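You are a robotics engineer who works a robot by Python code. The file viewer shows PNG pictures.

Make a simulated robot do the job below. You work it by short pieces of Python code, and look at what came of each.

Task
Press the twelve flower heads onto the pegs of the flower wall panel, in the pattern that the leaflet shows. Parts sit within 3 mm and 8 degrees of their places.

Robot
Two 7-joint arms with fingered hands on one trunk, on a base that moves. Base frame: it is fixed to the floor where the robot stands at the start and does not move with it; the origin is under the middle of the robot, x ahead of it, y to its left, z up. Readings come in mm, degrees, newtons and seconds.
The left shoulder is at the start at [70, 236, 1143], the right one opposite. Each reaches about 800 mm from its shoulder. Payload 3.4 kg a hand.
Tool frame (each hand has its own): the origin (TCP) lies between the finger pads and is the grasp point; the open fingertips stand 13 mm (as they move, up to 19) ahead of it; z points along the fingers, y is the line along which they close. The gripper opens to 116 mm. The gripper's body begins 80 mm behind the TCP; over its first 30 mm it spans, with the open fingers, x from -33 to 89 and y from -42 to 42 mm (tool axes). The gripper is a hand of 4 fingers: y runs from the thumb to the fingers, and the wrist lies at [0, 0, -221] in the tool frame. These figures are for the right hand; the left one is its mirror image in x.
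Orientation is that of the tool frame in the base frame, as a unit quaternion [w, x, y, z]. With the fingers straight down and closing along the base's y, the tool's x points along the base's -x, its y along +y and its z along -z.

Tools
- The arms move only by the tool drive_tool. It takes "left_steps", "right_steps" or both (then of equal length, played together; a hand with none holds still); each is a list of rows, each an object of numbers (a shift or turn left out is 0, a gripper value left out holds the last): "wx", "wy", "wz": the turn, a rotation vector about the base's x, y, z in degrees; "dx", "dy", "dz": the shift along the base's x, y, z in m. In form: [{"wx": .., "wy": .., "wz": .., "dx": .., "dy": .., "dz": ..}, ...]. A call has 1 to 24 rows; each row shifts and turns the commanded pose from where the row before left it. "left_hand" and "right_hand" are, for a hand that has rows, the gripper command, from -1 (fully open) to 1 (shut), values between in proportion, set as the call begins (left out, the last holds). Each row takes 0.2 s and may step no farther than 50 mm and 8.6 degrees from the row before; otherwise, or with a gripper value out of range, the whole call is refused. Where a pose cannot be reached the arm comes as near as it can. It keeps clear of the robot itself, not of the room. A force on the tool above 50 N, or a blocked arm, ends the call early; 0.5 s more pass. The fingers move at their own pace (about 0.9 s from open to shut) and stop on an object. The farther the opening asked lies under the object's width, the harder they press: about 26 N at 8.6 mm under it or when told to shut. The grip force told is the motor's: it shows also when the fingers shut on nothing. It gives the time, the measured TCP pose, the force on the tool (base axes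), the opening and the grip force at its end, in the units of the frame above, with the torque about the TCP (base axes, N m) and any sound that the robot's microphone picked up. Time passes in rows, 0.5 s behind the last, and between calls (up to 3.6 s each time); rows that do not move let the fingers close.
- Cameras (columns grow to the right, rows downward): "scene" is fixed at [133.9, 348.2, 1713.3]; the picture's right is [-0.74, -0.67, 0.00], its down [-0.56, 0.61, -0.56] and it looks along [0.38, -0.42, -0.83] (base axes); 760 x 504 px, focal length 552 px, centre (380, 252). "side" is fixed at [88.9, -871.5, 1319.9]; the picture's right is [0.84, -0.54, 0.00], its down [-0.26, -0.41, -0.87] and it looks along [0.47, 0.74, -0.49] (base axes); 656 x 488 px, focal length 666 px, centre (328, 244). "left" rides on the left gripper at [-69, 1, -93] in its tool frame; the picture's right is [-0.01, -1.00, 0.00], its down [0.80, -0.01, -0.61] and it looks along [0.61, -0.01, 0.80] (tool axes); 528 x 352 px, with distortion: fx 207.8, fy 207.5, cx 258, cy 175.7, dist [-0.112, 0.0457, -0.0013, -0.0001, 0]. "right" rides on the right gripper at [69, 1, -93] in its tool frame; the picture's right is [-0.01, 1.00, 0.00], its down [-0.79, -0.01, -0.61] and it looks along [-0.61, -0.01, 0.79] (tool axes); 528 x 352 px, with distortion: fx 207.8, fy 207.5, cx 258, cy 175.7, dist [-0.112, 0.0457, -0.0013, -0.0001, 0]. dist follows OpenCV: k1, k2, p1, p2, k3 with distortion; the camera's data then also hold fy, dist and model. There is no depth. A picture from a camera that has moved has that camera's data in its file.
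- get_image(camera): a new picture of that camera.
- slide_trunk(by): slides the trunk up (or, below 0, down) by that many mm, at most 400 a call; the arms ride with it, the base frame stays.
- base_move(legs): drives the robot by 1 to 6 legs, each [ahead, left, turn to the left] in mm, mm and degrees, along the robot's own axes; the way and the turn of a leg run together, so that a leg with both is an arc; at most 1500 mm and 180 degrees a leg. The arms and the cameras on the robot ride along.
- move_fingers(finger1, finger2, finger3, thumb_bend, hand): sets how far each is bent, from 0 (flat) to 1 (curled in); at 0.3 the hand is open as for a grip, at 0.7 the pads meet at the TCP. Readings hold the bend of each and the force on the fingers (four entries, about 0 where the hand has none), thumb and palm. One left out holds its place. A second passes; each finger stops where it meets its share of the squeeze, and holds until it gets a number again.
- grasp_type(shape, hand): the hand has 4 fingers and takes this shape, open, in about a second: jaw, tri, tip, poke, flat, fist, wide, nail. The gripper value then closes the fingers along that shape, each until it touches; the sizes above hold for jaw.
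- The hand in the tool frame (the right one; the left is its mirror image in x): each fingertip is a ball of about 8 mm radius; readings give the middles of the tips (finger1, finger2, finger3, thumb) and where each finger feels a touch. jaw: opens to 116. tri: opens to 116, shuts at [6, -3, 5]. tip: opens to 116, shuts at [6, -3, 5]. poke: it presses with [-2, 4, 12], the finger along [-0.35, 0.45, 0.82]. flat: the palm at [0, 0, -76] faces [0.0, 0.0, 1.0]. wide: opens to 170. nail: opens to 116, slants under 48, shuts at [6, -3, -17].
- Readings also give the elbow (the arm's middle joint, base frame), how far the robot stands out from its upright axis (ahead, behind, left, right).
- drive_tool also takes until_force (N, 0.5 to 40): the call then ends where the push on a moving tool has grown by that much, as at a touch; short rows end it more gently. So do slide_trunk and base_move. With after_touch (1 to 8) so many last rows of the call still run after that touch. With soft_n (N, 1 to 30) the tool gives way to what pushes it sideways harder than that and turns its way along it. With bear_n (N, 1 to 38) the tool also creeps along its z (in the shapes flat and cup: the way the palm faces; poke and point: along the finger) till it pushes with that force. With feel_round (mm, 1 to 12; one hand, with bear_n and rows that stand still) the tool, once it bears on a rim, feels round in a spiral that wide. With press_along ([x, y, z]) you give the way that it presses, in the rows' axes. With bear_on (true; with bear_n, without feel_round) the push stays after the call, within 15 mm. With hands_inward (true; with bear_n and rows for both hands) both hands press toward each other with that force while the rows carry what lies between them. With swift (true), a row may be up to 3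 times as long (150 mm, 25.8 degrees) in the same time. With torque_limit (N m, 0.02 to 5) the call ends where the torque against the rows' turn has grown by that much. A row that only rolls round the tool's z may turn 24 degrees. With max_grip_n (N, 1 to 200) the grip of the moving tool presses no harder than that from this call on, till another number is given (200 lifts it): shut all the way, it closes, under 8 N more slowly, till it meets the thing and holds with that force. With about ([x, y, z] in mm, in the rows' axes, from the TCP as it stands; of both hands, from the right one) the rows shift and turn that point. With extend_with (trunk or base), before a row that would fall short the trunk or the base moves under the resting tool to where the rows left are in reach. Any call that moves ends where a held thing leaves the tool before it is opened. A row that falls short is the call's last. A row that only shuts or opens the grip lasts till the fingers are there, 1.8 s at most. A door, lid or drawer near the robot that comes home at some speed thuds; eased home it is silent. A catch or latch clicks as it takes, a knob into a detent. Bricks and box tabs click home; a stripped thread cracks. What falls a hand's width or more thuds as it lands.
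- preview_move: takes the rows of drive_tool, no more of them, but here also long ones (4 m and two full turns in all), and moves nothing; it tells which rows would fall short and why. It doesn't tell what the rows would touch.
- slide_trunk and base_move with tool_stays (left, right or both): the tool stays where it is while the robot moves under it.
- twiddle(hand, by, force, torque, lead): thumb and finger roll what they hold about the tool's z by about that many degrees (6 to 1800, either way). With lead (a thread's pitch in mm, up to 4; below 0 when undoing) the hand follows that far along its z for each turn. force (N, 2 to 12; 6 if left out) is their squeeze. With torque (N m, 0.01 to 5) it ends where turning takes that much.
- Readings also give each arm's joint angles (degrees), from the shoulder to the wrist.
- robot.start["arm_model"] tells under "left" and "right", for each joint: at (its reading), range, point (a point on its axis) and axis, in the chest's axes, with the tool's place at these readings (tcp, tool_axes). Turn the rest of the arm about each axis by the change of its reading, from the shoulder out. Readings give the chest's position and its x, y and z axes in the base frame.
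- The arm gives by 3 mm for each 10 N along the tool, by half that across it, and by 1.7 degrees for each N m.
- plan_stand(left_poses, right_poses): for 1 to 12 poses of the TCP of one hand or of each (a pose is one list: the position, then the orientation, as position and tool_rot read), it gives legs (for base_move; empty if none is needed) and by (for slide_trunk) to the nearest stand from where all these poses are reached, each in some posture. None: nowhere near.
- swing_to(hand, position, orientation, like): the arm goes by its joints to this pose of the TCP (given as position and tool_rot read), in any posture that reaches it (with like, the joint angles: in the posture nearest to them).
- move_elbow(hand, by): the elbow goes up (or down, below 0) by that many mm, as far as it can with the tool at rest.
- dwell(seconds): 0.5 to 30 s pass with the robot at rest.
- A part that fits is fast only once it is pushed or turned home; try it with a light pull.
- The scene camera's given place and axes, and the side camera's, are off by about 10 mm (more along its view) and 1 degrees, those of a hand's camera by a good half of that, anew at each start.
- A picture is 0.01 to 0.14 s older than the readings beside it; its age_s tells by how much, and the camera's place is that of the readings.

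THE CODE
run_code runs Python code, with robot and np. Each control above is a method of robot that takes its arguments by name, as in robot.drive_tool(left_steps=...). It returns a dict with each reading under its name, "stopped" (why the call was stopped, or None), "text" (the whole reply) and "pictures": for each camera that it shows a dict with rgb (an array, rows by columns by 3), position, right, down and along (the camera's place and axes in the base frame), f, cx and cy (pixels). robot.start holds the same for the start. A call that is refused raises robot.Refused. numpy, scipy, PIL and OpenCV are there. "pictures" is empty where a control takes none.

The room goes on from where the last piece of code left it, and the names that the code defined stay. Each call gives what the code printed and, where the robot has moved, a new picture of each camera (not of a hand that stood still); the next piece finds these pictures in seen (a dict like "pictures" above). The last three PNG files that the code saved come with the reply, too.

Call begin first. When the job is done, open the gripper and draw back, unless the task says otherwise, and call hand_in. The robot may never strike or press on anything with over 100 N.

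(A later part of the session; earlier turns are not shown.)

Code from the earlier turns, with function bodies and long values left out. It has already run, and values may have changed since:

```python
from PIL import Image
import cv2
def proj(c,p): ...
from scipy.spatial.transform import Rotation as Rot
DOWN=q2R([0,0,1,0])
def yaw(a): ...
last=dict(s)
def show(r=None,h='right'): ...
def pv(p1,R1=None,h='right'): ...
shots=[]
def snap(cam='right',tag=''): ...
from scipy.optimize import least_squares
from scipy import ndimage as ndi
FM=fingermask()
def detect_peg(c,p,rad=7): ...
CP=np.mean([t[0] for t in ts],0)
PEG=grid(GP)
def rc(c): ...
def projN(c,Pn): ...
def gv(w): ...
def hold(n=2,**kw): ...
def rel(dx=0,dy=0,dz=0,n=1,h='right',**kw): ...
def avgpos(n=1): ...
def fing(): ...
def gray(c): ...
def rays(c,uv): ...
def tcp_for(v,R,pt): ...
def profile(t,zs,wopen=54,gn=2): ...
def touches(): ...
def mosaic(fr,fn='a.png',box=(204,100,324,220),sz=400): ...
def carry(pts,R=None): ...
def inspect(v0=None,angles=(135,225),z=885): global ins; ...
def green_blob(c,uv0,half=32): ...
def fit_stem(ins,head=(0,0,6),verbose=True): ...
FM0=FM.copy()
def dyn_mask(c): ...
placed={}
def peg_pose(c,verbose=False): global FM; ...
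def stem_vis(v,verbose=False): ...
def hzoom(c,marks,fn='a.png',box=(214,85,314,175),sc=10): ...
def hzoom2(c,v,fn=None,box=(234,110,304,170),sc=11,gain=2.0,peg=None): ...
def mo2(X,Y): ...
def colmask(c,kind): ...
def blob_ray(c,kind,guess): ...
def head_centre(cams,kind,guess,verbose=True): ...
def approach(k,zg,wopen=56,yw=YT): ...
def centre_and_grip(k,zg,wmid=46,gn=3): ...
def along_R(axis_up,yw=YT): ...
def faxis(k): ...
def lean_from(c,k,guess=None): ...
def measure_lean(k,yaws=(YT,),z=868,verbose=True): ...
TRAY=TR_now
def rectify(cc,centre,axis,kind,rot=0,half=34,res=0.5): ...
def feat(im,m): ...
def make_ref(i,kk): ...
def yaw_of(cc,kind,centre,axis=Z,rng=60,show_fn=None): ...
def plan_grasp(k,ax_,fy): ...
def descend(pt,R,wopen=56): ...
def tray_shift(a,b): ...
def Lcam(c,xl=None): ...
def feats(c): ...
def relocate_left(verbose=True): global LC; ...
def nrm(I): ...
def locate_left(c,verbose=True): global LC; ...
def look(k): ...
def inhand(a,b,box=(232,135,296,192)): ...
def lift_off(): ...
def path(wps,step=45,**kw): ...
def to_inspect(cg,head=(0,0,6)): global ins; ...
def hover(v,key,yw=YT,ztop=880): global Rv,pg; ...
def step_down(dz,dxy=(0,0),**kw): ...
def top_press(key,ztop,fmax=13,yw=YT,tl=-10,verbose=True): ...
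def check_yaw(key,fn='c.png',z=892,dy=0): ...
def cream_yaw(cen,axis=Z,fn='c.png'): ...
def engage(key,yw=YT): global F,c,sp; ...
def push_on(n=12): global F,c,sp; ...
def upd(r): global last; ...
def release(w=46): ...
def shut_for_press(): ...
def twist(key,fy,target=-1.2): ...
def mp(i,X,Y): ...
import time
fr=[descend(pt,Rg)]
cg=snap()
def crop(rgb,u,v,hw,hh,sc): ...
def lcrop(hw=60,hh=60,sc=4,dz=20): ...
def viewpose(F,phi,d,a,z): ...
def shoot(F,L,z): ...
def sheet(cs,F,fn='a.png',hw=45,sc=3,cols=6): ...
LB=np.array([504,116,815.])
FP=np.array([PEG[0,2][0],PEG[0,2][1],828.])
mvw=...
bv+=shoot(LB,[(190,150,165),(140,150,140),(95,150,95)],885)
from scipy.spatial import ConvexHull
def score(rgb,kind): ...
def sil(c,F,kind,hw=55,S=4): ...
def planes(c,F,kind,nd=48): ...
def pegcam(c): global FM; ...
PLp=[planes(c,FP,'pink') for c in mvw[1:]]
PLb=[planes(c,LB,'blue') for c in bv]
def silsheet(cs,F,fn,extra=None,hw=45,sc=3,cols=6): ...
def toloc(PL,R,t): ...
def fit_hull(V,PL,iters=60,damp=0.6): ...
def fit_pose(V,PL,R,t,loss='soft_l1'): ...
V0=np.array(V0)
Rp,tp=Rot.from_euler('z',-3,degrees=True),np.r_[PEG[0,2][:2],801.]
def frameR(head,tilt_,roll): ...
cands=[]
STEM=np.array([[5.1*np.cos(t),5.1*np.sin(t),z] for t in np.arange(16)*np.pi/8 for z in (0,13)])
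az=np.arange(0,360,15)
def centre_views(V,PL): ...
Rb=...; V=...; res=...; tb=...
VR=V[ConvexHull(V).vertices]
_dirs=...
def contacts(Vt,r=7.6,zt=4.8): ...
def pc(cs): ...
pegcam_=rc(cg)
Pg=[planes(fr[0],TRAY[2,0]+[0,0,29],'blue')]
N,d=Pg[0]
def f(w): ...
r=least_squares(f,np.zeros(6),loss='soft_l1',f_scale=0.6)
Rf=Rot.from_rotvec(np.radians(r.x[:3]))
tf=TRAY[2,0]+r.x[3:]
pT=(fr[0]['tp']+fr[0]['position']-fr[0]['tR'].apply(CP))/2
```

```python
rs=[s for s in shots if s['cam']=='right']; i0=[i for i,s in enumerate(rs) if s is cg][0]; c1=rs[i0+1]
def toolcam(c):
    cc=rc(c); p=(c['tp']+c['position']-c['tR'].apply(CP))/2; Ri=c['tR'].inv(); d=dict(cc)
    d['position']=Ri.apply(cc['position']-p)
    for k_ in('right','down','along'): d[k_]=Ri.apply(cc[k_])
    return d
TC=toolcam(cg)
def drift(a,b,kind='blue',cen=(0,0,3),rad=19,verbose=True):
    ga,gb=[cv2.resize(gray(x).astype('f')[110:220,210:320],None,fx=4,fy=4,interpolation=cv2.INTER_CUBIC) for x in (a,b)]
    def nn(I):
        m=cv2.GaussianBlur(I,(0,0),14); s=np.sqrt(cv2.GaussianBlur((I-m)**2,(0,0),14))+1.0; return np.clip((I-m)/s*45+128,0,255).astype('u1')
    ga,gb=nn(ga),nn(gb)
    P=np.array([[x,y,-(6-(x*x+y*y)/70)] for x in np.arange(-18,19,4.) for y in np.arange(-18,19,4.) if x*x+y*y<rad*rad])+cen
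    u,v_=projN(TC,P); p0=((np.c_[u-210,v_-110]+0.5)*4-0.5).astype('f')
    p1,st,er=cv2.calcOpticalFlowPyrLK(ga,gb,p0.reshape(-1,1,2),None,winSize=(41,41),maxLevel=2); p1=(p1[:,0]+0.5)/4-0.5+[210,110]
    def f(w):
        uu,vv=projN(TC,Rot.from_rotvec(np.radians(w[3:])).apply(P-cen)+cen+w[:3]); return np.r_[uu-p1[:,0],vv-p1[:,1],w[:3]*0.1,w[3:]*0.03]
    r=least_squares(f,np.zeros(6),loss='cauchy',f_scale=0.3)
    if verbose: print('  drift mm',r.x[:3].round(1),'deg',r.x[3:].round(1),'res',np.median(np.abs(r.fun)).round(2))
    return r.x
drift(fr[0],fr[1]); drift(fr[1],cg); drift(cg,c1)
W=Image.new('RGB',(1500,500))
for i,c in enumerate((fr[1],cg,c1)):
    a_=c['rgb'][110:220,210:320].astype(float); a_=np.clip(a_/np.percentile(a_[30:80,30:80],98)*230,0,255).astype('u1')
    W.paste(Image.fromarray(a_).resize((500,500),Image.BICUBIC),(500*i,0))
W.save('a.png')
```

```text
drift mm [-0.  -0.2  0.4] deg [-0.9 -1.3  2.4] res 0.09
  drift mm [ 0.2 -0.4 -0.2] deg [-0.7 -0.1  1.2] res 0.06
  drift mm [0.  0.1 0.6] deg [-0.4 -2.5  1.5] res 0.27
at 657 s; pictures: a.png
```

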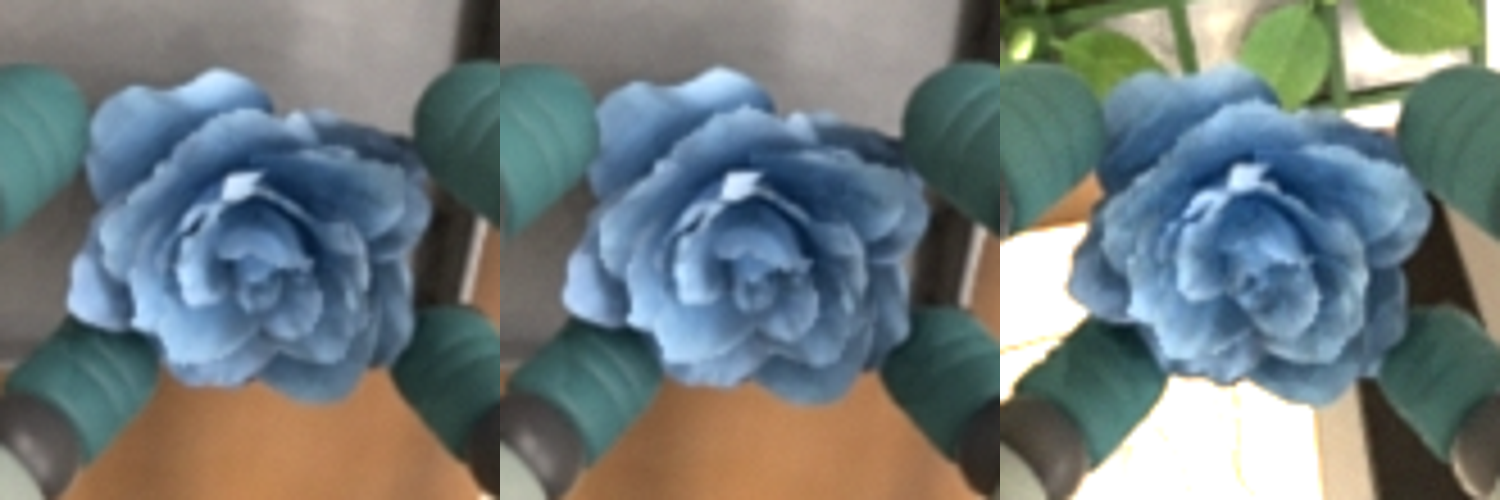

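```python
print([ (j['range']) for j in robot.start['arm_model']['right']['joints']] if 'joints' in robot.start['arm_model']['right'] else robot.start['arm_model']['right'])
for tl in (60,50,40):
    R=Rot.from_euler('z',8,degrees=True)*Rot.from_euler('y',tl,degrees=True)*yaw(0)
    print(tl,R.apply([0,0,1]).round(2),R.apply([1,0,0]).round(2)); pv([503,118,824],R)
```

```text
{'at': [13.27, 118.69, 4.5, 118.05, -56.55, 92.32, 116.46], 'range': [[-66.0, 170.0], [-23.0, 147.0], [-147.0, 147.0], [2.0, 144.0], [-164.0, 164.0], [-115.0, 115.0], [-172.0, 172.0]], 'point': [[67.3, -167.5, 0.5], [67.3, -234.4, 0.6], [58.2, -306.3, 39.0], [64.2, -473.0, 137.2], [161.1, -451.4, 157.3], [345.6, -359.4, 166.1], [345.8, -359.5, 111.1]], 'axis': [[0.0, -1.0, 0.0015], [-0.9728, -0.0003, -0.2318], [-0.1113, -0.8765, 0.4684], [-0.279, 0.4799, 0.8318], [0.8941, 0.4458, 0.0427], [-0.4461, 0.895, -0.0033], [0.0035, -0.002, -1.0]], 'slides': [False, False, False, False, False, False, False], 'tcp': [346.4, -359.8, -55.4], 'tool_axes': [[-1.0, -0.0005, -0.0035], [-0.0005, 1.0, -0.002], [0.0035, -0.002, -1.0]]}
60 [-0.9 -0.1 -0.5] [-0.5 -0.1  0.9]
every row is in reach
right fingertips at the last pose, as now bent (base frame): [[480.0, 180.0, 838.0], [499.0, 182.0, 805.0], [517.0, 52.0, 806.0], [499.0, 49.0, 838.0]]
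50 [-0.8 -0.1 -0.6] [-0.6 -0.1  0.8]
every row is in reach
right fingertips at the last pose, as now bent (base frame): [[478.0, 179.0, 836.0], [502.0, 183.0, 807.0], [521.0, 52.0, 807.0], [497.0, 49.0, 835.0]]
40 [-0.6 -0.1 -0.8] [-0.8 -0.1  0.6]
every row is in reach
right fingertips at the last pose, as now bent (base frame): [[477.0, 180.0, 833.0], [506.0, 184.0, 809.0], [524.0, 53.0, 809.0], [496.0, 49.0, 833.0]]
at 657 s; pictures: scene, side
```

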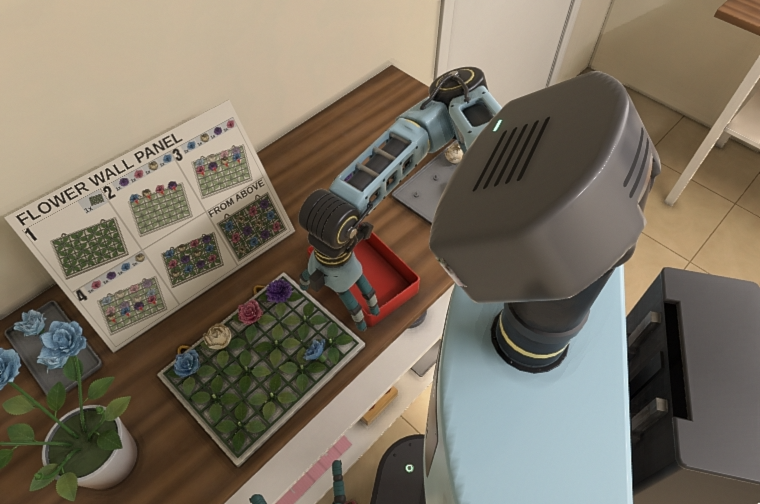

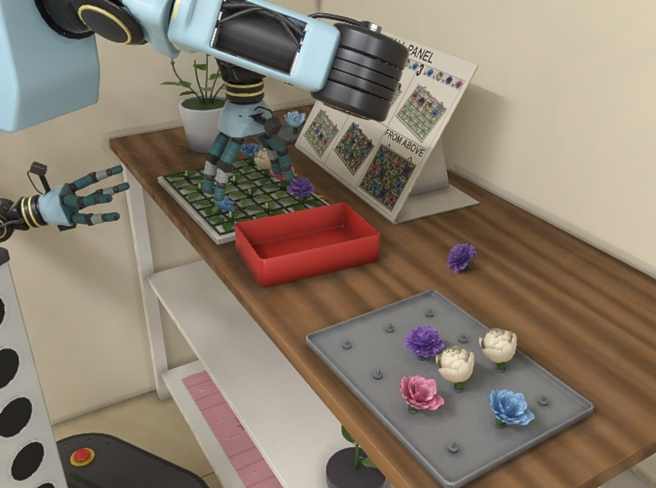

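```python
_D=np.array([[np.cos(e)*np.cos(a_),np.cos(e)*np.sin(a_),np.sin(e)] for e in np.radians(np.arange(-60,61,3)) for a_ in np.radians(np.arange(6,175,3))])
_D=_D[_D[:,1]*np.sin(np.radians(27))-_D[:,2]*np.cos(np.radians(27))>=0]; _Dn=_D*[1,-1,1]
FING=((19,1),(-19,1),(-19,-1),(19,-1))
def contacts(Vt,r=7.6,zt=4.8,dzs=(0,)):
    hs={1:(_D@Vt.T).max(1)+r,-1:(_Dn@Vt.T).max(1)+r}; Y=np.zeros((len(dzs),4)); Tn=np.zeros((len(dzs),4,3))
    for a_,dz in enumerate(dzs):
        for b_,(x,s) in enumerate(FING):
            D=_D if s>0 else _Dn; y=(hs[s]-D[:,0]*x-D[:,2]*(zt+dz))/_D[:,1]; w=np.exp(-(y-y.min())/0.06); w/=w.sum()
            Y[a_,b_]=s*y.min(); Tn[a_,b_]=-r*(w@D)
    return Y,Tn
def gcost(Vw,p,R,floor=None,tz=-1.4,verbose=False,wopen=64):
    Y,Tn=contacts(R.inv().apply(Vw-p),dzs=(-2,0,2)); z=Tn[:,:,2]
    c=np.sum((z[1]-tz)**2)+0.5*np.sum(np.maximum(z[0]-0.3,0)**2)+0.3*np.sum(np.maximum(-z[2]-2.8,0)**2)
    tx=Tn[1,:,0]*[-1,1,1,-1]; c+=np.sum(np.maximum(2.6-tx,0)**2)*0.8+np.sum(np.maximum(tx-5.8,0)**2)*3+0.3*(Y[1].sum()/4)**2
    fx=Tn[1,:,0]/np.abs(Tn[1,:,1]); c+=1.0*fx.sum()**2
    if floor is not None:
        tips=np.array([[x,s*yy,4.8] for x,s in FING for yy in (wopen/2+8,18)]); lo=(R.apply(tips)+p)[:,2].min()-8-floor; c+=20*max(0.7-lo,0)**2
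    else: lo=0
    if verbose: print('y',Y[1].round(1),'\n touch',Tn[1].round(1).tolist(),'\n z at 2 higher',z[0].round(1),'2 lower',z[2].round(1),'floor gap',round(lo,1),'cost',round(c,1))
    return c
from scipy.optimize import minimize
def plan_model(Vm,Rf,tf,R0,floor=None,h0=27,wt=0.01,wy=0.002,x0=0,verbose=True,tz=-1.4):
    Vw=Rf.apply(Vm)+tf; cen=Rf.apply([1,-2,h0])+tf
    def mk(w):
        R=R0*Rot.from_rotvec(np.radians(w[3:]*2)); return cen+R.apply(w[:3]-[0,0,4.8]),R
    def f(w):
        p,R=mk(w); ang=np.degrees(np.arccos(np.clip(-R.apply([0,0,1])@Rf.apply([0,0,1]),-1,1)))
        return gcost(Vw,p,R,floor,tz)+wt*ang**2+wy*(2*w[5])**2
    r=minimize(f,np.r_[x0,0,0,0,0,0.],method='Nelder-Mead',options=dict(initial_simplex=np.r_[x0,0,0,0,0,0.]+np.r_[np.zeros((1,6)),np.eye(6)*2],maxfev=700,xatol=0.1,fatol=0.02))
    p,R=mk(r.x)
    if verbose: gcost(Vw,p,R,floor,tz,True); print(' w',r.x.round(1),'stem in tool',R.inv().apply(tf-p).round(1),R.inv().apply(Rf.apply([0,0,-1])).round(2))
    return p,R,r.fun
t0=time.time()
R0=Rot.from_euler('z',7.7,degrees=True)*Rot.from_euler('y',58,degrees=True)*yaw(0)
for dy in (-10,0,10):
    pG,RG,cst=plan_model(VR,Rb,tb,R0*Rot.from_euler('z',dy,degrees=True),floor=795.8,x0=7); print(pG,RG.apply([0,0,1]).round(2),RG.apply([0,1,0]).round(2))
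print(time.time()-t0)
UP={}
for a_ in range(0,180,15):
    p,R,cst=plan_model(VR,Rot.identity(),np.zeros(3),yaw(a_),wy=0.05,verbose=False); UP[a_]=(p,R,cst); print(a_,round(cst,1),p.round(1),(R*DOWN.inv()).as_euler('xyz',degrees=True).round(0))
```

```text
y [ 11.3  30.4 -31.6  -9.7] 
 touch [[-6.7, -3.3, -1.5], [3.3, -6.8, -0.9], [3.4, 6.7, -0.6], [-5.8, 4.5, -2.0]] 
 z at 2 higher [-1.3 -0.8  1.4 -2. ] 2 lower [-1.6 -1.2 -2.4 -2. ] floor gap 0.6 cost 9.6
 w [ 8.1 -0.3  2.1  0.7 -3.4  4.7] stem in tool [-4.   3.  29.4] [0.2 0.  1. ]
[497.6 115.2 822.2] [-0.8 -0.1 -0.6] [-0.1  1.   0. ]
y [ 12.   30.4 -31.8 -10.9] 
 touch [[-6.9, -3.1, -1.2], [3.3, -6.8, -0.8], [2.8, 6.9, -1.1], [-5.5, 4.8, -2.0]] 
 z at 2 higher [-0.2 -0.7  0.8 -1.7] 2 lower [-1.2 -1.  -2.7 -2.2] floor gap 0.7 cost 10.7
 w [ 8.2 -0.2  1.4 -0.4 -1.5  0.2] stem in tool [-5.9  2.  30.3] [ 0.1 -0.   1. ]
[498.6 115.5 822.9] [-0.8 -0.1 -0.6] [-0.1  1.   0. ]
y [ 12.2  30.2 -32.1 -11.7] 
 touch [[-6.9, -3.0, -1.1], [3.2, -6.8, -0.7], [2.8, 6.9, -1.1], [-5.4, 4.9, -2.1]] 
 z at 2 higher [ 0.4 -0.5  0.9 -0.3] 2 lower [-1.2 -1.  -2.7 -2.3] floor gap 0.7 cost 11.2
 w [ 8.2  0.   1.1 -0.3 -0.1 -4.8] stem in tool [-7.1  2.  30.7] [ 0. -0.  1.]
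[499.2 115.8 823.1] [-0.8 -0.1 -0.5] [-0.1  1.   0. ]
0.7209389209747314
0 1.1 [ 1.2 -2.6 31.2] [ 2.  1. -2.]
15 1.2 [ 0.1 -1.5 32.2] [ 6. -2. 13.]
30 0.8 [-0.8 -1.5 29.7] [ 4. -2. 30.]
45 1.3 [ 0.5 -0.9 29.8] [ 5. -2. 43.]
60 1.5 [ 3.4  0.7 29.6] [-1.  1. 58.]
75 2.5 [ 1.  -0.9 29.4] [-1.  2. 74.]
90 2.2 [-0.4 -0.6 30.4] [ 3. -0. 90.]
105 3.8 [ 0.9 -2.3 29.4] [ -4.  -5. 106.]
120 1.1 [ 1.3 -2.3 30.5] [ -4.  -4. 120.]
135 1.5 [ 1.7 -2.  29.4] [ -4.  -2. 134.]
150 1.3 [ 2.7 -3.2 29.3] [ -1.  -4. 149.]
165 0.8 [-0.4 -2.1 31.3] [ -4.  -5. 166.]
at 657 s; pictures: none, as the robot has not moved
```

```python
_S=np.array([[np.cos(e)*np.cos(a_),np.cos(e)*np.sin(a_),np.sin(e)] for e in np.radians(np.arange(-88,89,4)) for a_ in np.radians(np.arange(0,360,4))])
def gap(Vw,P,r=8):
    h=(_S@Vw.T).max(1); return (np.atleast_2d(P)@_S.T-h).max(1)-r
Vw=Rb.apply(VR)+tb; R=yaw(96); hd=np.array([np.cos(np.radians(6)),np.sin(np.radians(6)),0])
rear=np.array([474,113.6,811.]); pT=rear+hd*38+[0,0,4.8]
tips=np.array([[x,s*38,4.8] for x,s in FING])
for dz in (30,20,10,0): print(dz,gap(Vw,R.apply(tips)+pT+[0,0,dz]).round(1))
for dx in (3,6,9): print('dx',dx,gap(Vw,R.apply(tips)+pT+hd*dx).round(1))
print((R.apply(tips)+pT).round(0))
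path([([511,80,880],yaw(96)),(pT+[0,0,45],R)],right_hand=gv(60),max_grip_n=3); hold(1)
c=snap(); p,_,_=peg_pose(c); rel(*(pT-p),n=5,until_force=2.5); show(); c1=snap(); print(peg_pose(c1)[0]-pT)
mosaic([c,c1],box=(174,80,354,260),sz=600)
```

```text
30 [13.2 12.8 39.1 35.9]
20 [10.6  9.5 35.  32. ]
10 [ 8.8  8.5 31.4 29.8]
0 [ 9.8  8.7 28.9 28.5]
dx 3 [ 7.1  6.1 31.8 31.3]
dx 6 [ 4.4  3.6 34.7 34.2]
dx 9 [ 1.8  1.2 37.6 37.1]
[[476.  95. 811.]
 [472. 132. 811.]
 [548. 140. 811.]
 [552. 103. 811.]]
right t 661.1 p [510.7 117.  814.3] rot [-0.1 -0.  95.8] F [0.5, -0.2, 0.9] T [-0.01, -0.02, 0.03] w 60.0 g 0.1 stop None
[ 2.2  0.7 -0.5]
at 661 s; pictures: scene, right, side, a.png
```

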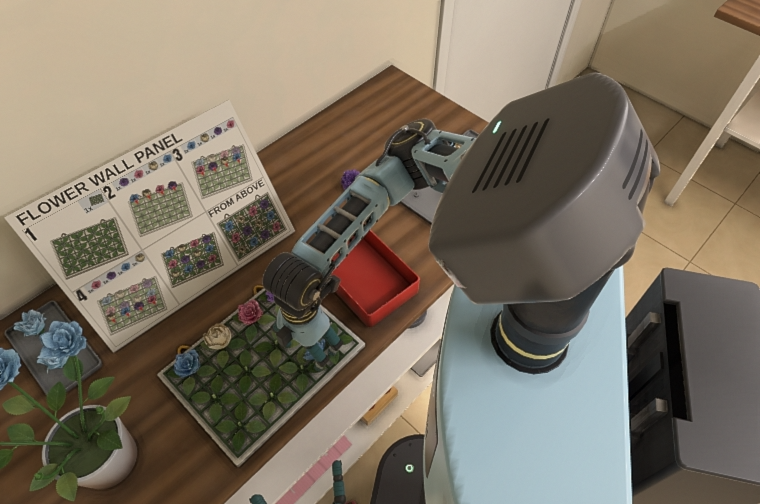

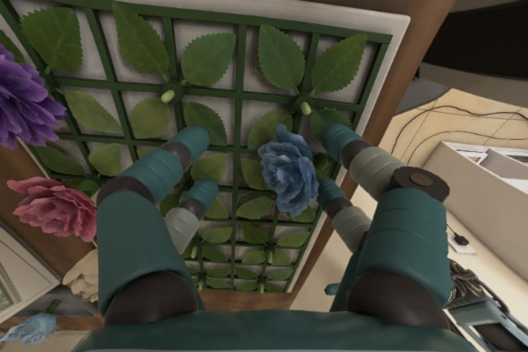

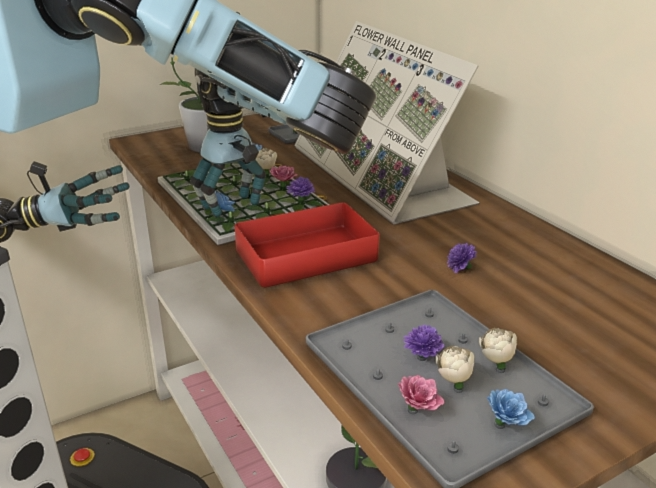

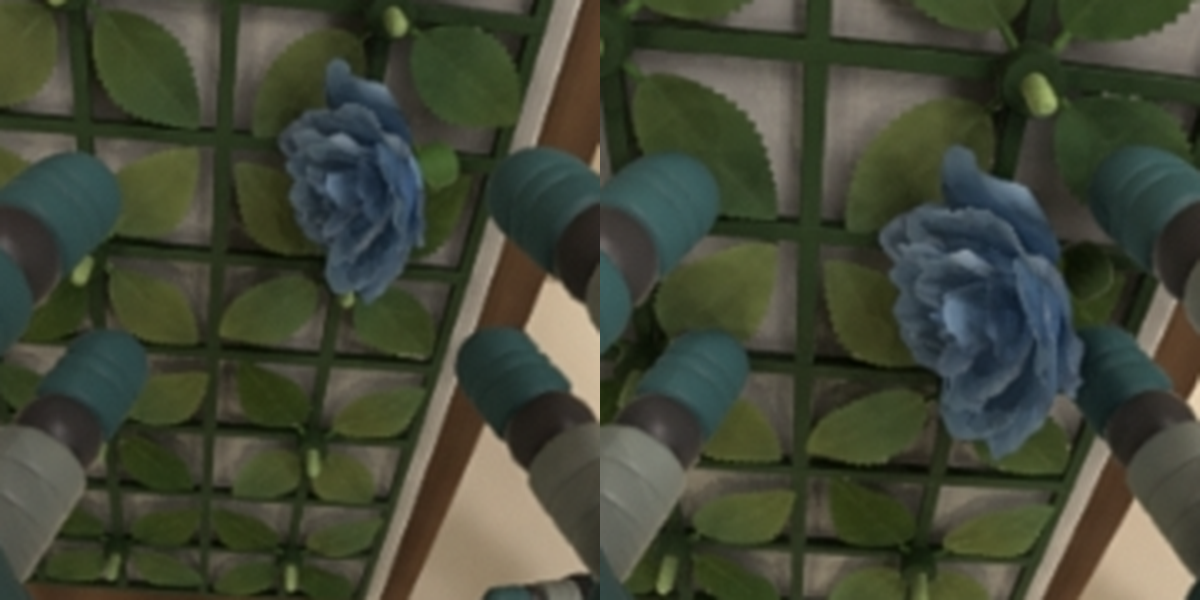

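```python
hold(2,right_hand=gv(36)); fing(); c2=snap()
rel(16,0,0,n=6,until_force=2.5); show(); fing(); c3=snap()
rel(-4,0,0); hold(2,right_hand=gv(56)); rel(0,0,65,n=5)
mosaic([c2,c3,snap()],box=(174,80,354,260),sz=500)
```

```text
w 34.2 g 0.0 ff [0.1, 0.0, 0.1, 0.0, 0.1, 0.1] tips [[18.9, 26.6, 4.7], [-18.9, 26.3, 5.9], [-18.8, -26.5, 4.9], [19.5, -26.6, 5.5]] F [-0.9, 0.0, 0.0] T [0.0, 0.0, 0.02]
right t 664.3 p [527.3 116.3 816. ] rot [-0.1  0.1 95.8] F [0.0, 0.1, 0.0] T [-0.04, 0.01, 0.02] w 34.4 g 0.0 stop None
w 34.4 g 0.0 ff [0.0, 0.0, 0.0, 0.0, 0.0, 0.0] tips [[18.9, 26.6, 4.7], [-18.9, 26.3, 5.9], [-18.8, -26.5, 4.9], [19.5, -26.6, 5.5]] F [0.0, 0.1, 0.0] T [-0.04, 0.01, 0.02]
at 667 s; pictures: scene, right, side, a.png
```

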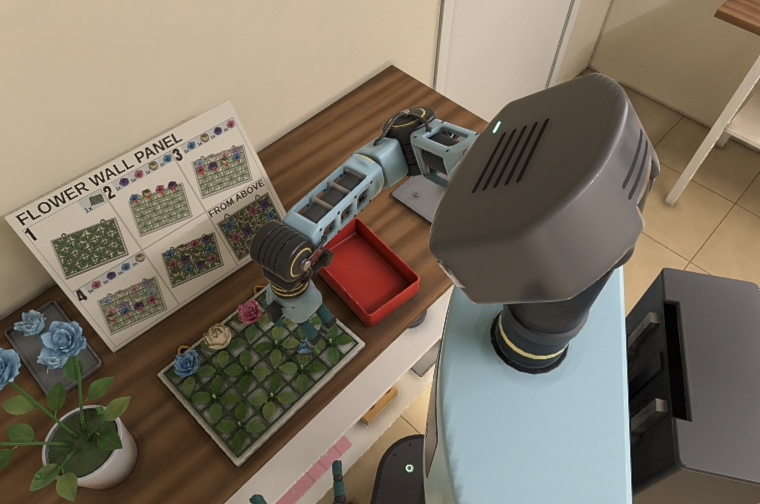

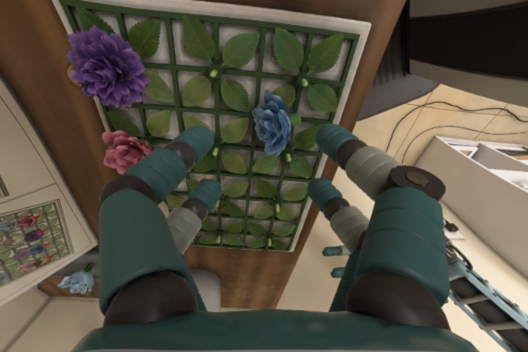

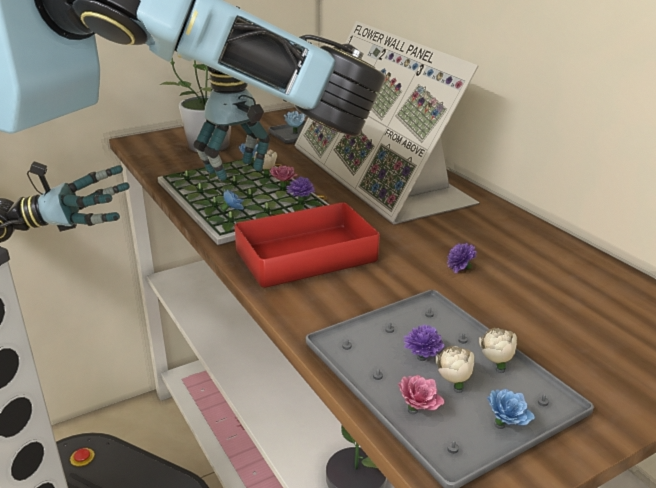

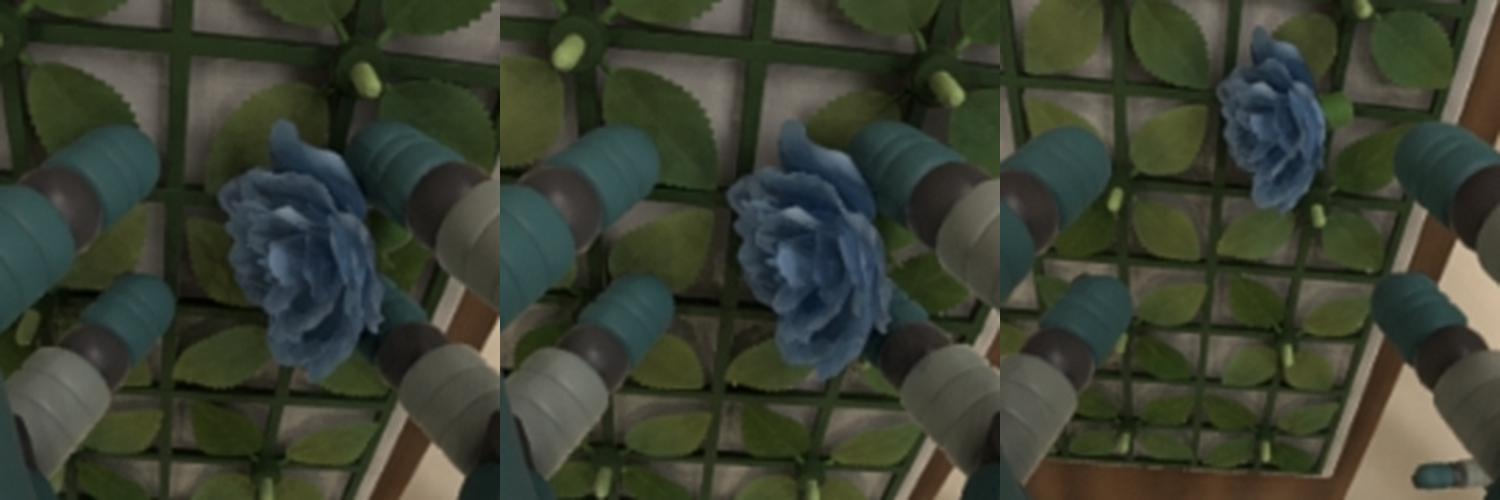

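```python
LB=np.array([521,118,815.])
bv2=shoot(LB,[(150,110,150),(95,70,95),(45,70,45),(8,50,10)],880)
for c in bv2: pegcam(c)
PL2=[planes(c,LB,'blue') for c in bv2]
Rb2,tb2,e=fit_pose(VR,PL2,Rb,tb+[20,0,0]); print(e,Rb2.as_euler('ZYZ',degrees=True),tb2)
STEM=np.array([[5.1*np.cos(t),5.1*np.sin(t),z] for t in np.arange(16)*np.pi/8 for z in (1.5,13)])
print('lowest',(Rb2.apply(VR)+tb2)[:,2].min(),(Rb2.apply(STEM)+tb2)[:,2].min())
silsheet(bv2,LB,'b.png',[(Rb2.apply(VR)+tb2,(255,0,0)),(Rb2.apply(STEM)+tb2,(255,0,255))],sc=4,cols=4)
hd_=Rb2.as_euler('ZYZ',degrees=True)[0]
R0=Rot.from_euler('z',hd_,degrees=True)*Rot.from_euler('y',55,degrees=True)*yaw(0)
for fl in (796,794.5):
    pG,RG,cst=plan_model(VR,Rb2,tb2,R0,floor=fl,x0=7); print(pG,RG.apply([0,0,1]).round(2),RG.apply([0,1,0]).round(2)); print((RG.apply([[x,s*36,4.8] for x,s in FING])+pG).round(1))
```

```text
0.5210607395852189 [  6.3  58.3 -27. ] [494.7 114.9 800. ]
lowest 796.4119807647062 796.4633760886642
y [ 11.8  30.6 -31.7 -10.6] 
 touch [[-6.9, -3.0, -1.2], [3.2, -6.8, -0.8], [2.5, 7.0, -0.9], [-5.5, 4.8, -2.1]] 
 z at 2 higher [-1.  -0.7  1.  -1.8] 2 lower [-1.2 -1.1 -2.6 -2.3] floor gap 0.7 cost 11.5
 w [ 8.3 -0.4  1.7  0.1 -1.1 -0. ] stem in tool [-5.7  2.7 29.9] [0.1 0.  1. ]
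[515.2 114.5 822.7] [-0.8 -0.1 -0.6] [-0.1  1.   0. ]
[[496.  148.5 834.9]
 [518.8 151.1 804.7]
 [526.9  79.6 804.7]
 [504.1  77.  834.9]]
y [ 13.8  28.6 -31.9 -12.9] 
 touch [[-6.7, -3.3, -1.5], [3.5, -6.7, -1.2], [4.0, 6.3, -1.5], [-5.5, 4.9, -2.0]] 
 z at 2 higher [-1.3 -0.8  0.5 -2. ] 2 lower [-1.6 -1.6 -2.6 -2.3] floor gap 0.7 cost 6.7
 w [ 6.6  0.7  2.4 -0.3 -2.4  0.2] stem in tool [-2.8  1.3 29.2] [ 0.1 -0.   1. ]
[515.3 115.6 820.8] [-0.8 -0.1 -0.6] [-0.1  1.  -0. ]
[[496.1 149.9 832.3]
 [520.3 152.3 803.2]
 [527.3  80.6 803.2]
 [503.1  78.3 832.3]]
at 676 s; pictures: scene, right, side, b.png
```

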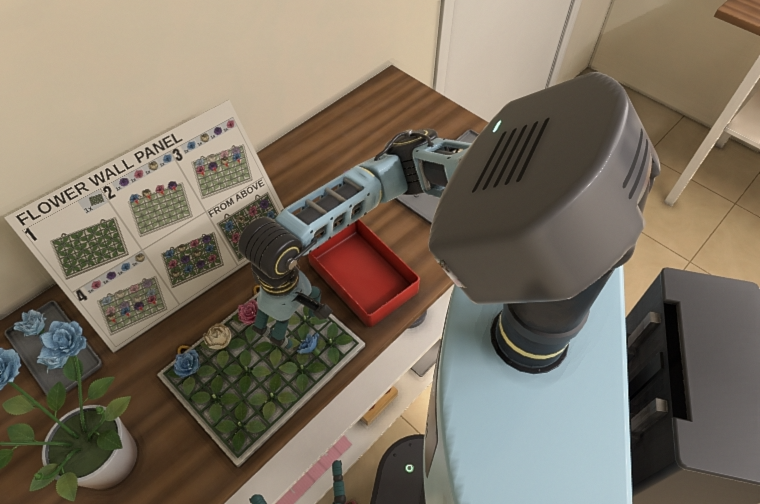

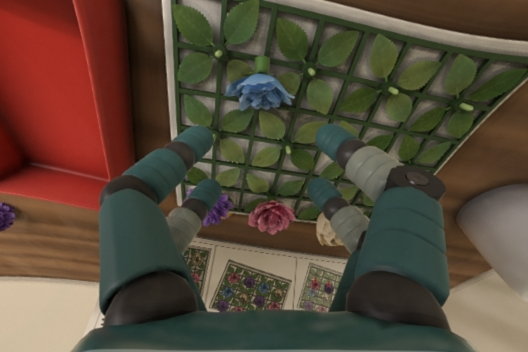

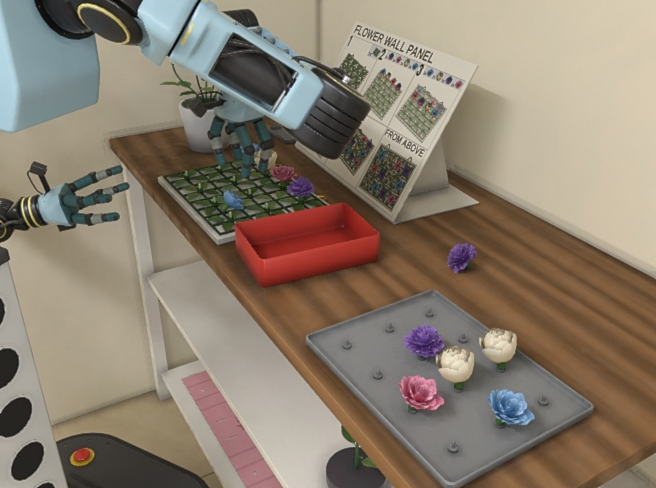

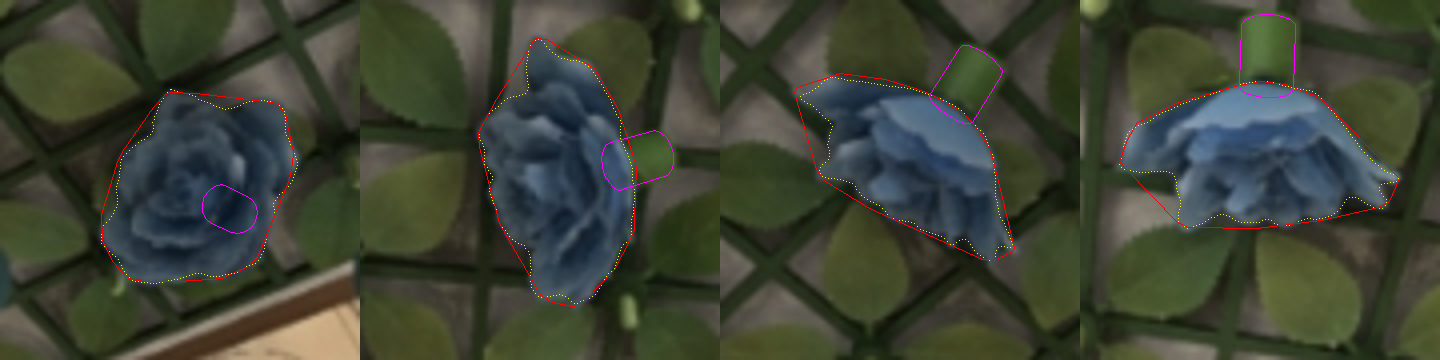

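```python
pG,RG,cst=plan_model(VR,Rb2,tb2,R0,floor=796.0,x0=7,verbose=False)
ax=RG.apply([0,0,1.])
path([(pG+[15,0,75],yaw(6)),(pG+[15,0,70],RG)],right_hand=gv(56),max_grip_n=2); show(); print(last['right_joint angles'],last['right_elbow'])
path([(pG-ax*28+[0,0,6],RG)],step=15); hold(1); c=snap(); pegcam(c); p,Rr,n=peg_pose(c,True); print(p-pG,(Rr*RG.inv()).as_rotvec(degrees=True))
silsheet([c],LB,'b.png',[(Rb2.apply(VR)+tb2,(255,0,0))],sc=6,hw=60,cols=1)
```

```text
right t 678.2 p [530.7 113.9 892.7] rot [-2.8 52.7  5.8] F [0.1, 0.6, 0.3] T [-0.01, 0.0, -0.04] w 55.2 g 0.1 stop None
[47.7, 35.1, -57.0, 76.0, -77.4, 114.3, 154.9] [541.4, -126.0, 1060.1]
   pegs [(1, 2), (1, 3)] [-0.1  1.2  0.1 -0.1] corr [ 2.5  0.6 -0.4]
[24.9  2.1 22.3] [ 0.1 -0.1 -0.3]
at 680 s; pictures: scene, right, side, b.png
```

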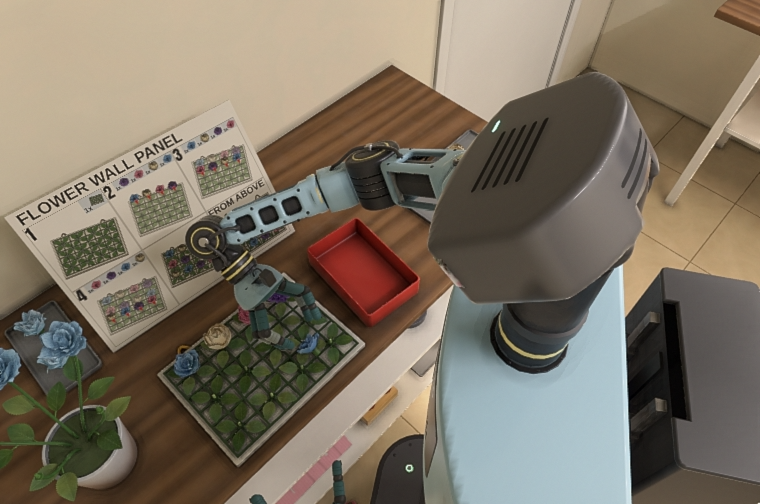

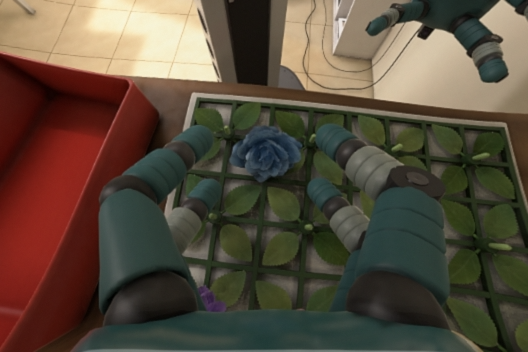

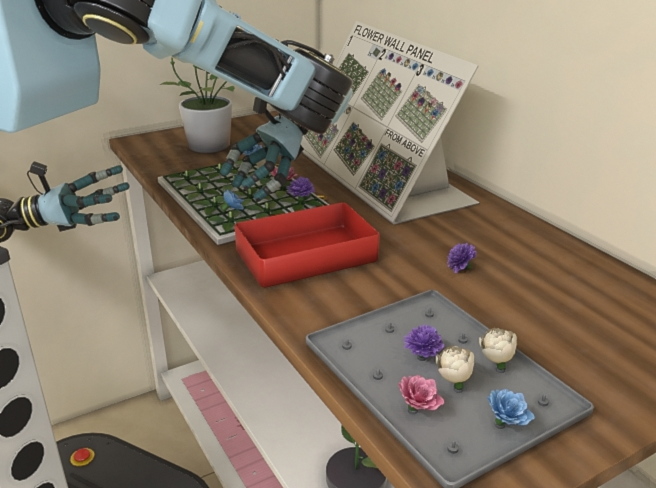

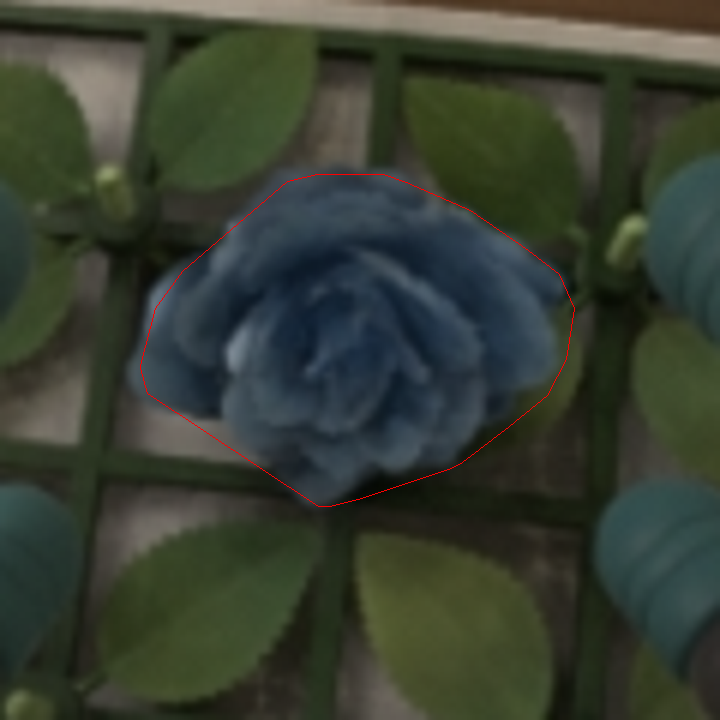

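```python
def planes_free(c,F,kind,cc=None,nd=64):
    """support planes, leaving out those whose outline point borders on a finger"""
    cc=cc or c.get('cc') or rc(c); uv=sil(dict(c,cc=cc),F,kind); c['sil']=uv; d=rays(cc,uv); d/=np.linalg.norm(d,axis=1)[:,None]
    rgb=cv2.GaussianBlur(c['rgb'],(0,0),0.6).astype(float)+4; teal=(rgb[...,1]>rgb[...,0]*1.12)&(rgb[...,2]>rgb[...,0]*1.05)&(rgb[...,2]<rgb[...,1]*1.02)
    teal=ndi.binary_dilation(ndi.binary_opening(teal,iterations=2),iterations=3)
    w=d.mean(0); w/=np.linalg.norm(w); e1=np.cross(w,cc['down']); e1/=np.linalg.norm(e1); e2=np.cross(w,e1); q=d/(d@w)[:,None]; N=[]
    for t in np.arange(nd)*2*np.pi/nd:
        e=np.cos(t)*e1+np.sin(t)*e2; s=q@e; i=s.argmax()
        if not(1<uv[i,0]<526 and 1<uv[i,1]<350) or teal[int(round(uv[i,1])),int(round(uv[i,0]))]: continue
        n=e-s[i]*w; N.append(n/np.linalg.norm(n))
    N=np.array(N); return N,N@cc['position']
def tcp_by_flower(c,Vw,kind,sig=1.2):
    cc=rc(c); N,d=planes_free(c,Vw.mean(0),kind,cc); h=(N@Vw.T).max(1)
    r=least_squares(lambda w:np.r_[(h-d-N@w),w/sig*1.5],np.zeros(3),loss='soft_l1',f_scale=0.6)
    p=(c['tp']+c['position']-c['tR'].apply(CP))/2; d_=dict(cc); d_['position']=cc['position']+r.x; c['cc']=d_
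    return p+r.x,r.x,float(np.std(r.fun[:-3]))
Vw=Rb2.apply(VR)+tb2
p,s,e=tcp_by_flower(c,Vw,'blue'); print(p-pG,s,e)
rel(*(pG+[0,0,2.5]-p),n=6,until_force=2.5); show(); c=snap(); p,s,e=tcp_by_flower(c,Vw,'blue'); print(p-pG,s,e,peg_pose(c)[0]-pG,(c['tR']*RG.inv()).as_rotvec(degrees=True))
gcost(Vw,p,c['tR'],796.4,verbose=True)
silsheet([c],LB,'b.png',[(Vw,(255,0,0))],sc=6,hw=60,cols=1)
```

```text
[24.6  3.6 20.2] [ 2.3  2.1 -2.5] 0.33282016932228914
right t 681.5 p [512.6 113.  828.6] rot [-2.9 52.6  5.8] F [-0.6, 0.2, 0.2] T [0.02, 0.03, 0.0] w 55.2 g 0.1 stop None
[0.5 0.  3.1] [ 2.7  1.8 -2.5] 0.2807753560746934 [ 0.2 -1.1  5.3] [ 0.  -0.1 -0.2]
y [  7.   31.8 -32.1  -8.3] 
 touch [[-7.3, -2.2, -0.1], [2.5, -7.1, -0.8], [1.3, 7.4, 1.2], [-6.9, 3.0, -1.3]] 
 z at 2 higher [ 0.8 -0.6  3.2 -0.2] 2 lower [-0.8 -1.  -0.8 -1.4] floor gap 3.3 cost 49.6
at 682 s; pictures: scene, right, side, b.png
```

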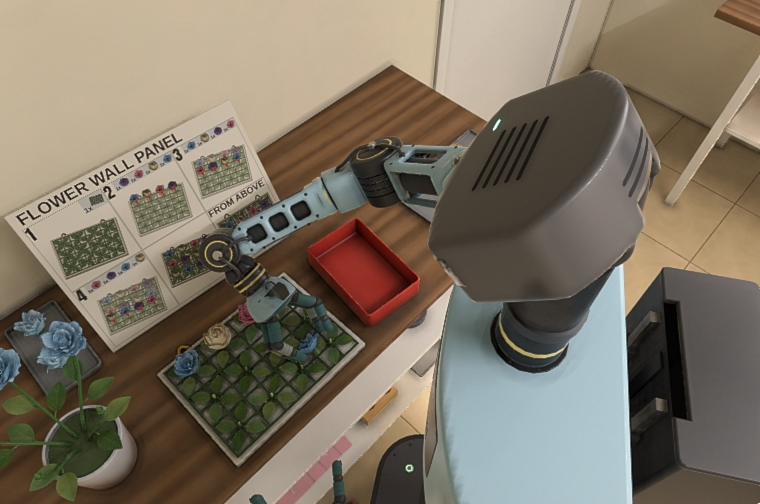

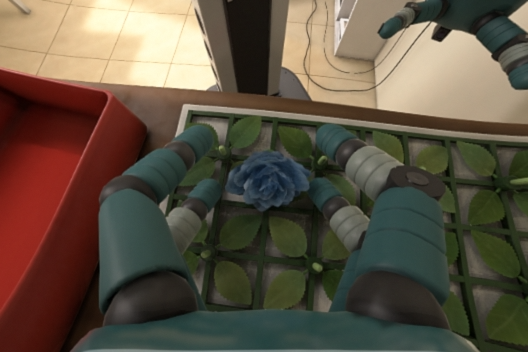

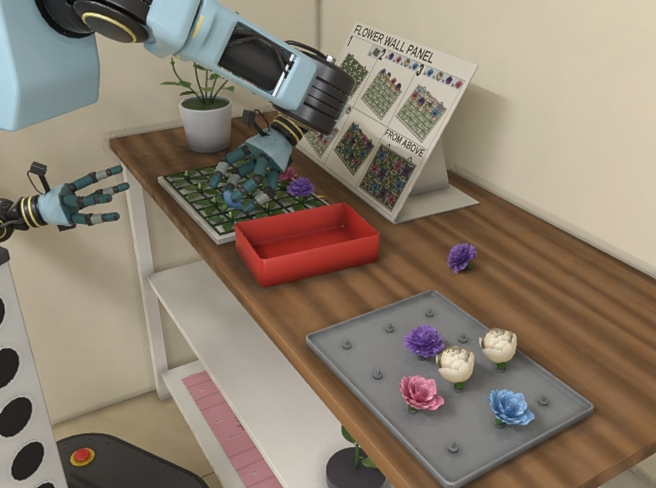

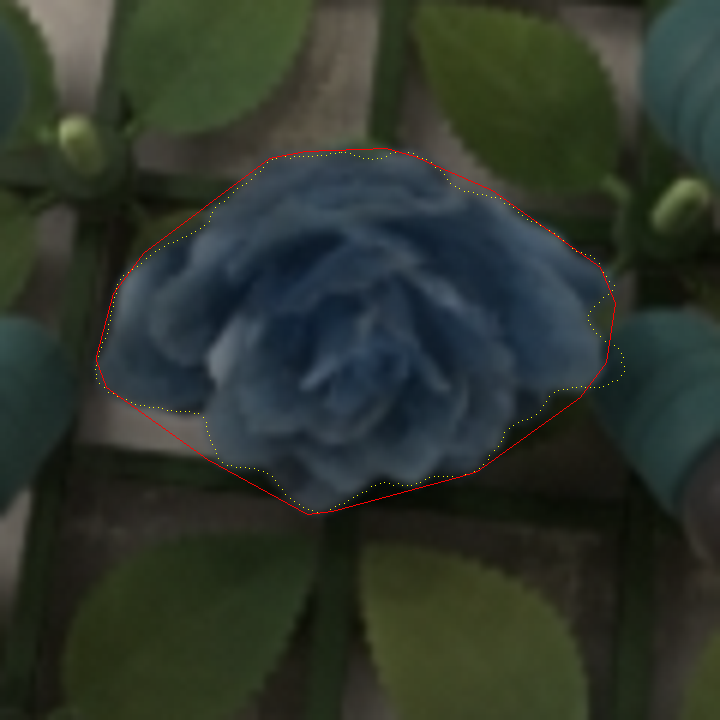

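```python
for it in range(8):
    upd(robot.drive_tool(right_steps=[dict(dz=-0.0012),{},{}])); F=np.array(last['right_mean force']); c=snap(); p,s,e=tcp_by_flower(c,Vw,'blue')
    print(np.round(p-pG,1),np.round(avgpos()[1]-pG,1),F,last['right_finger forces'])
    if F[2]>1.2 or max(last['right_finger forces'])>0.6: break
touches()
silsheet([c],LB,'b.png',[(Vw,(255,0,0))],sc=6,hw=60,cols=1)
```

```text
[ 0.3 -0.2  1.3] [-2.8 -1.5  3.6] [-0.1  0.3 -0. ] [0.1, 0.0, 0.0, 0.0, 0.0, 0.0]
[ 0.6 -0.6  0.6] [-2.6 -1.3  2.1] [0.  0.3 0.2] [0.1, 0.0, 0.0, 0.0, 0.0, 0.0]
[ 0.4 -0.4 -0.1] [-2.5 -1.4  1.8] [ 0.2 -0.4  0.5] [0.1, 0.1, 0.6, 0.1, 0.0, 0.0]
[ 0.3 -0.1 -0.4] [-2.6 -1.3  1.7] [-0.1 -0.4  4. ] [0.0, 1.8, 2.8, 0.1, 0.0, 0.0]
     touch-tip [None, [-5.1, 2.8, 7.6], [-4.6, -1.9, 7.0], None]
at 684 s; pictures: scene, right, side, b.png
```

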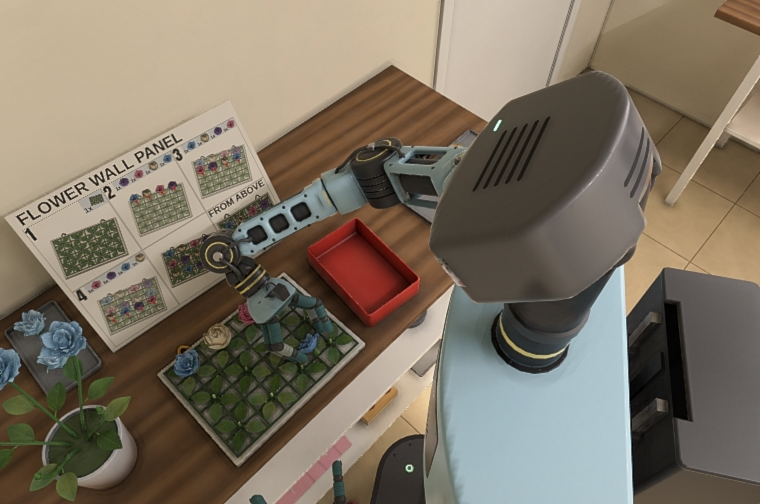

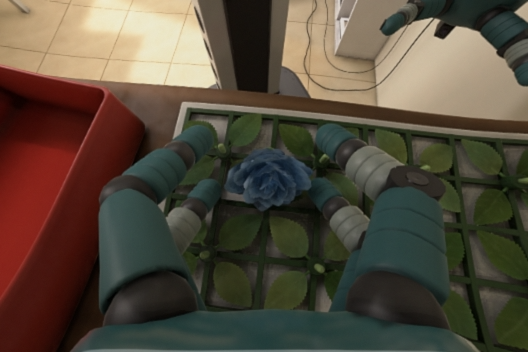

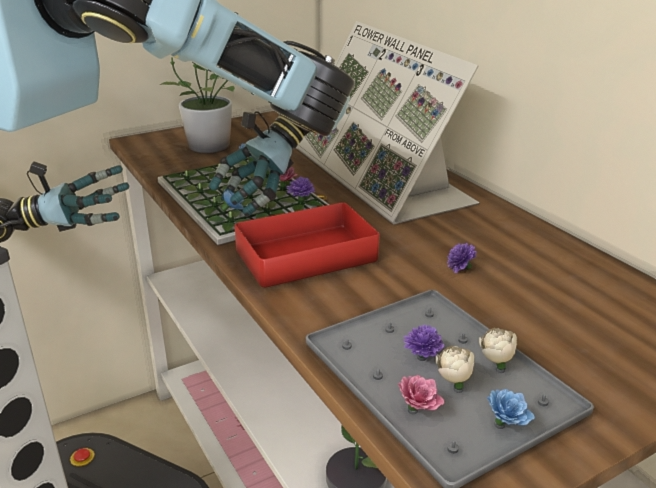

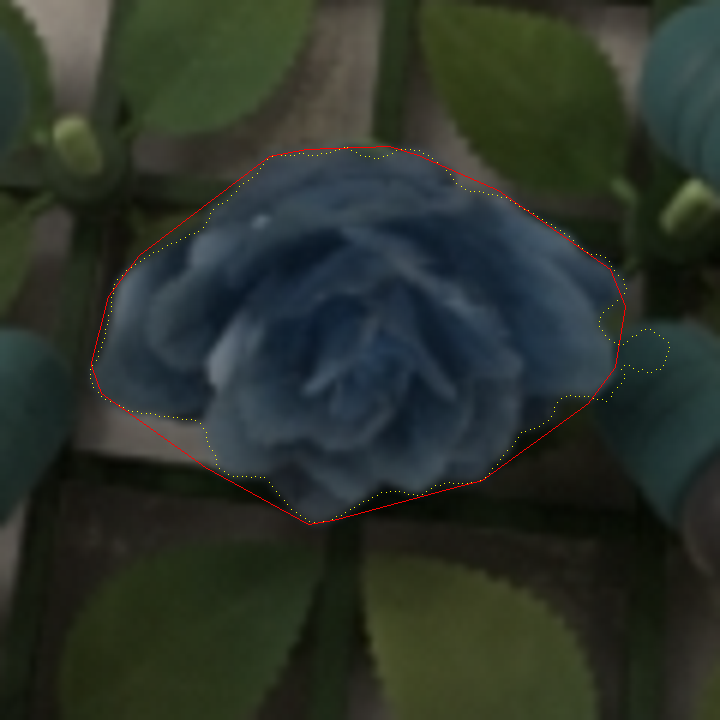

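```python
for it in range(3):
    upd(robot.drive_tool(right_steps=[dict(dz=0.0009 if it else 0.0017,dx=-0.0003),{},{}])); F=np.array(last['right_mean force']); c0=snap(); p,s,e=tcp_by_flower(c0,Vw,'blue')
    print(np.round(p-pG,1),F,last['right_finger forces'])
    if max(last['right_finger forces'])<0.25: break
hold(1,right_hand=1,max_grip_n=2); fing(); touches(); c1=snap(); hold(3); fing(); touches(); cg=snap()
drift(c0,cg,cen=(-6,0,3)); mosaic([c0,c1,cg],sz=500)
```

```text
[-0.6 -0.3  0.2] [0.3 0.  2. ] [0.0, 0.3, 0.5, 0.0, 0.0, 0.0]
[-0.9 -0.4  0. ] [-0.   0.3 -0.2] [0.0, 0.1, 0.0, 0.0, 0.1, 0.1]
w 11.9 g 1.7 ff [0.1, 2.3, 1.9, 0.1, 0.1, 0.1] tips [[18.4, 8.2, 4.2], [-19.2, 29.6, 4.3], [-19.1, -30.0, 3.3], [18.8, -5.7, 4.8]] F [-0.5, -0.4, 0.4] T [0.02, 0.02, 0.0]
     touch-tip [None, [1.3, -5.7, -3.6], [1.5, 5.3, -1.5], None]
w 10.7 g 2.6 ff [0.0, 2.5, 1.8, 0.0, 0.1, 0.0] tips [[19.4, 7.8, 5.0], [-19.2, 29.6, 4.3], [-19.1, -30.0, 3.3], [18.8, -5.7, 4.8]] F [0.5, 0.1, 0.5] T [-0.03, -0.02, 0.02]
     touch-tip [None, [0.9, -5.8, -3.4], [1.1, 5.9, -1.2], None]
  drift mm [ 0.   0.8 -1.6] deg [-0.1  0.5  0.1] res 0.15
at 689 s; pictures: scene, right, side, a.png
```

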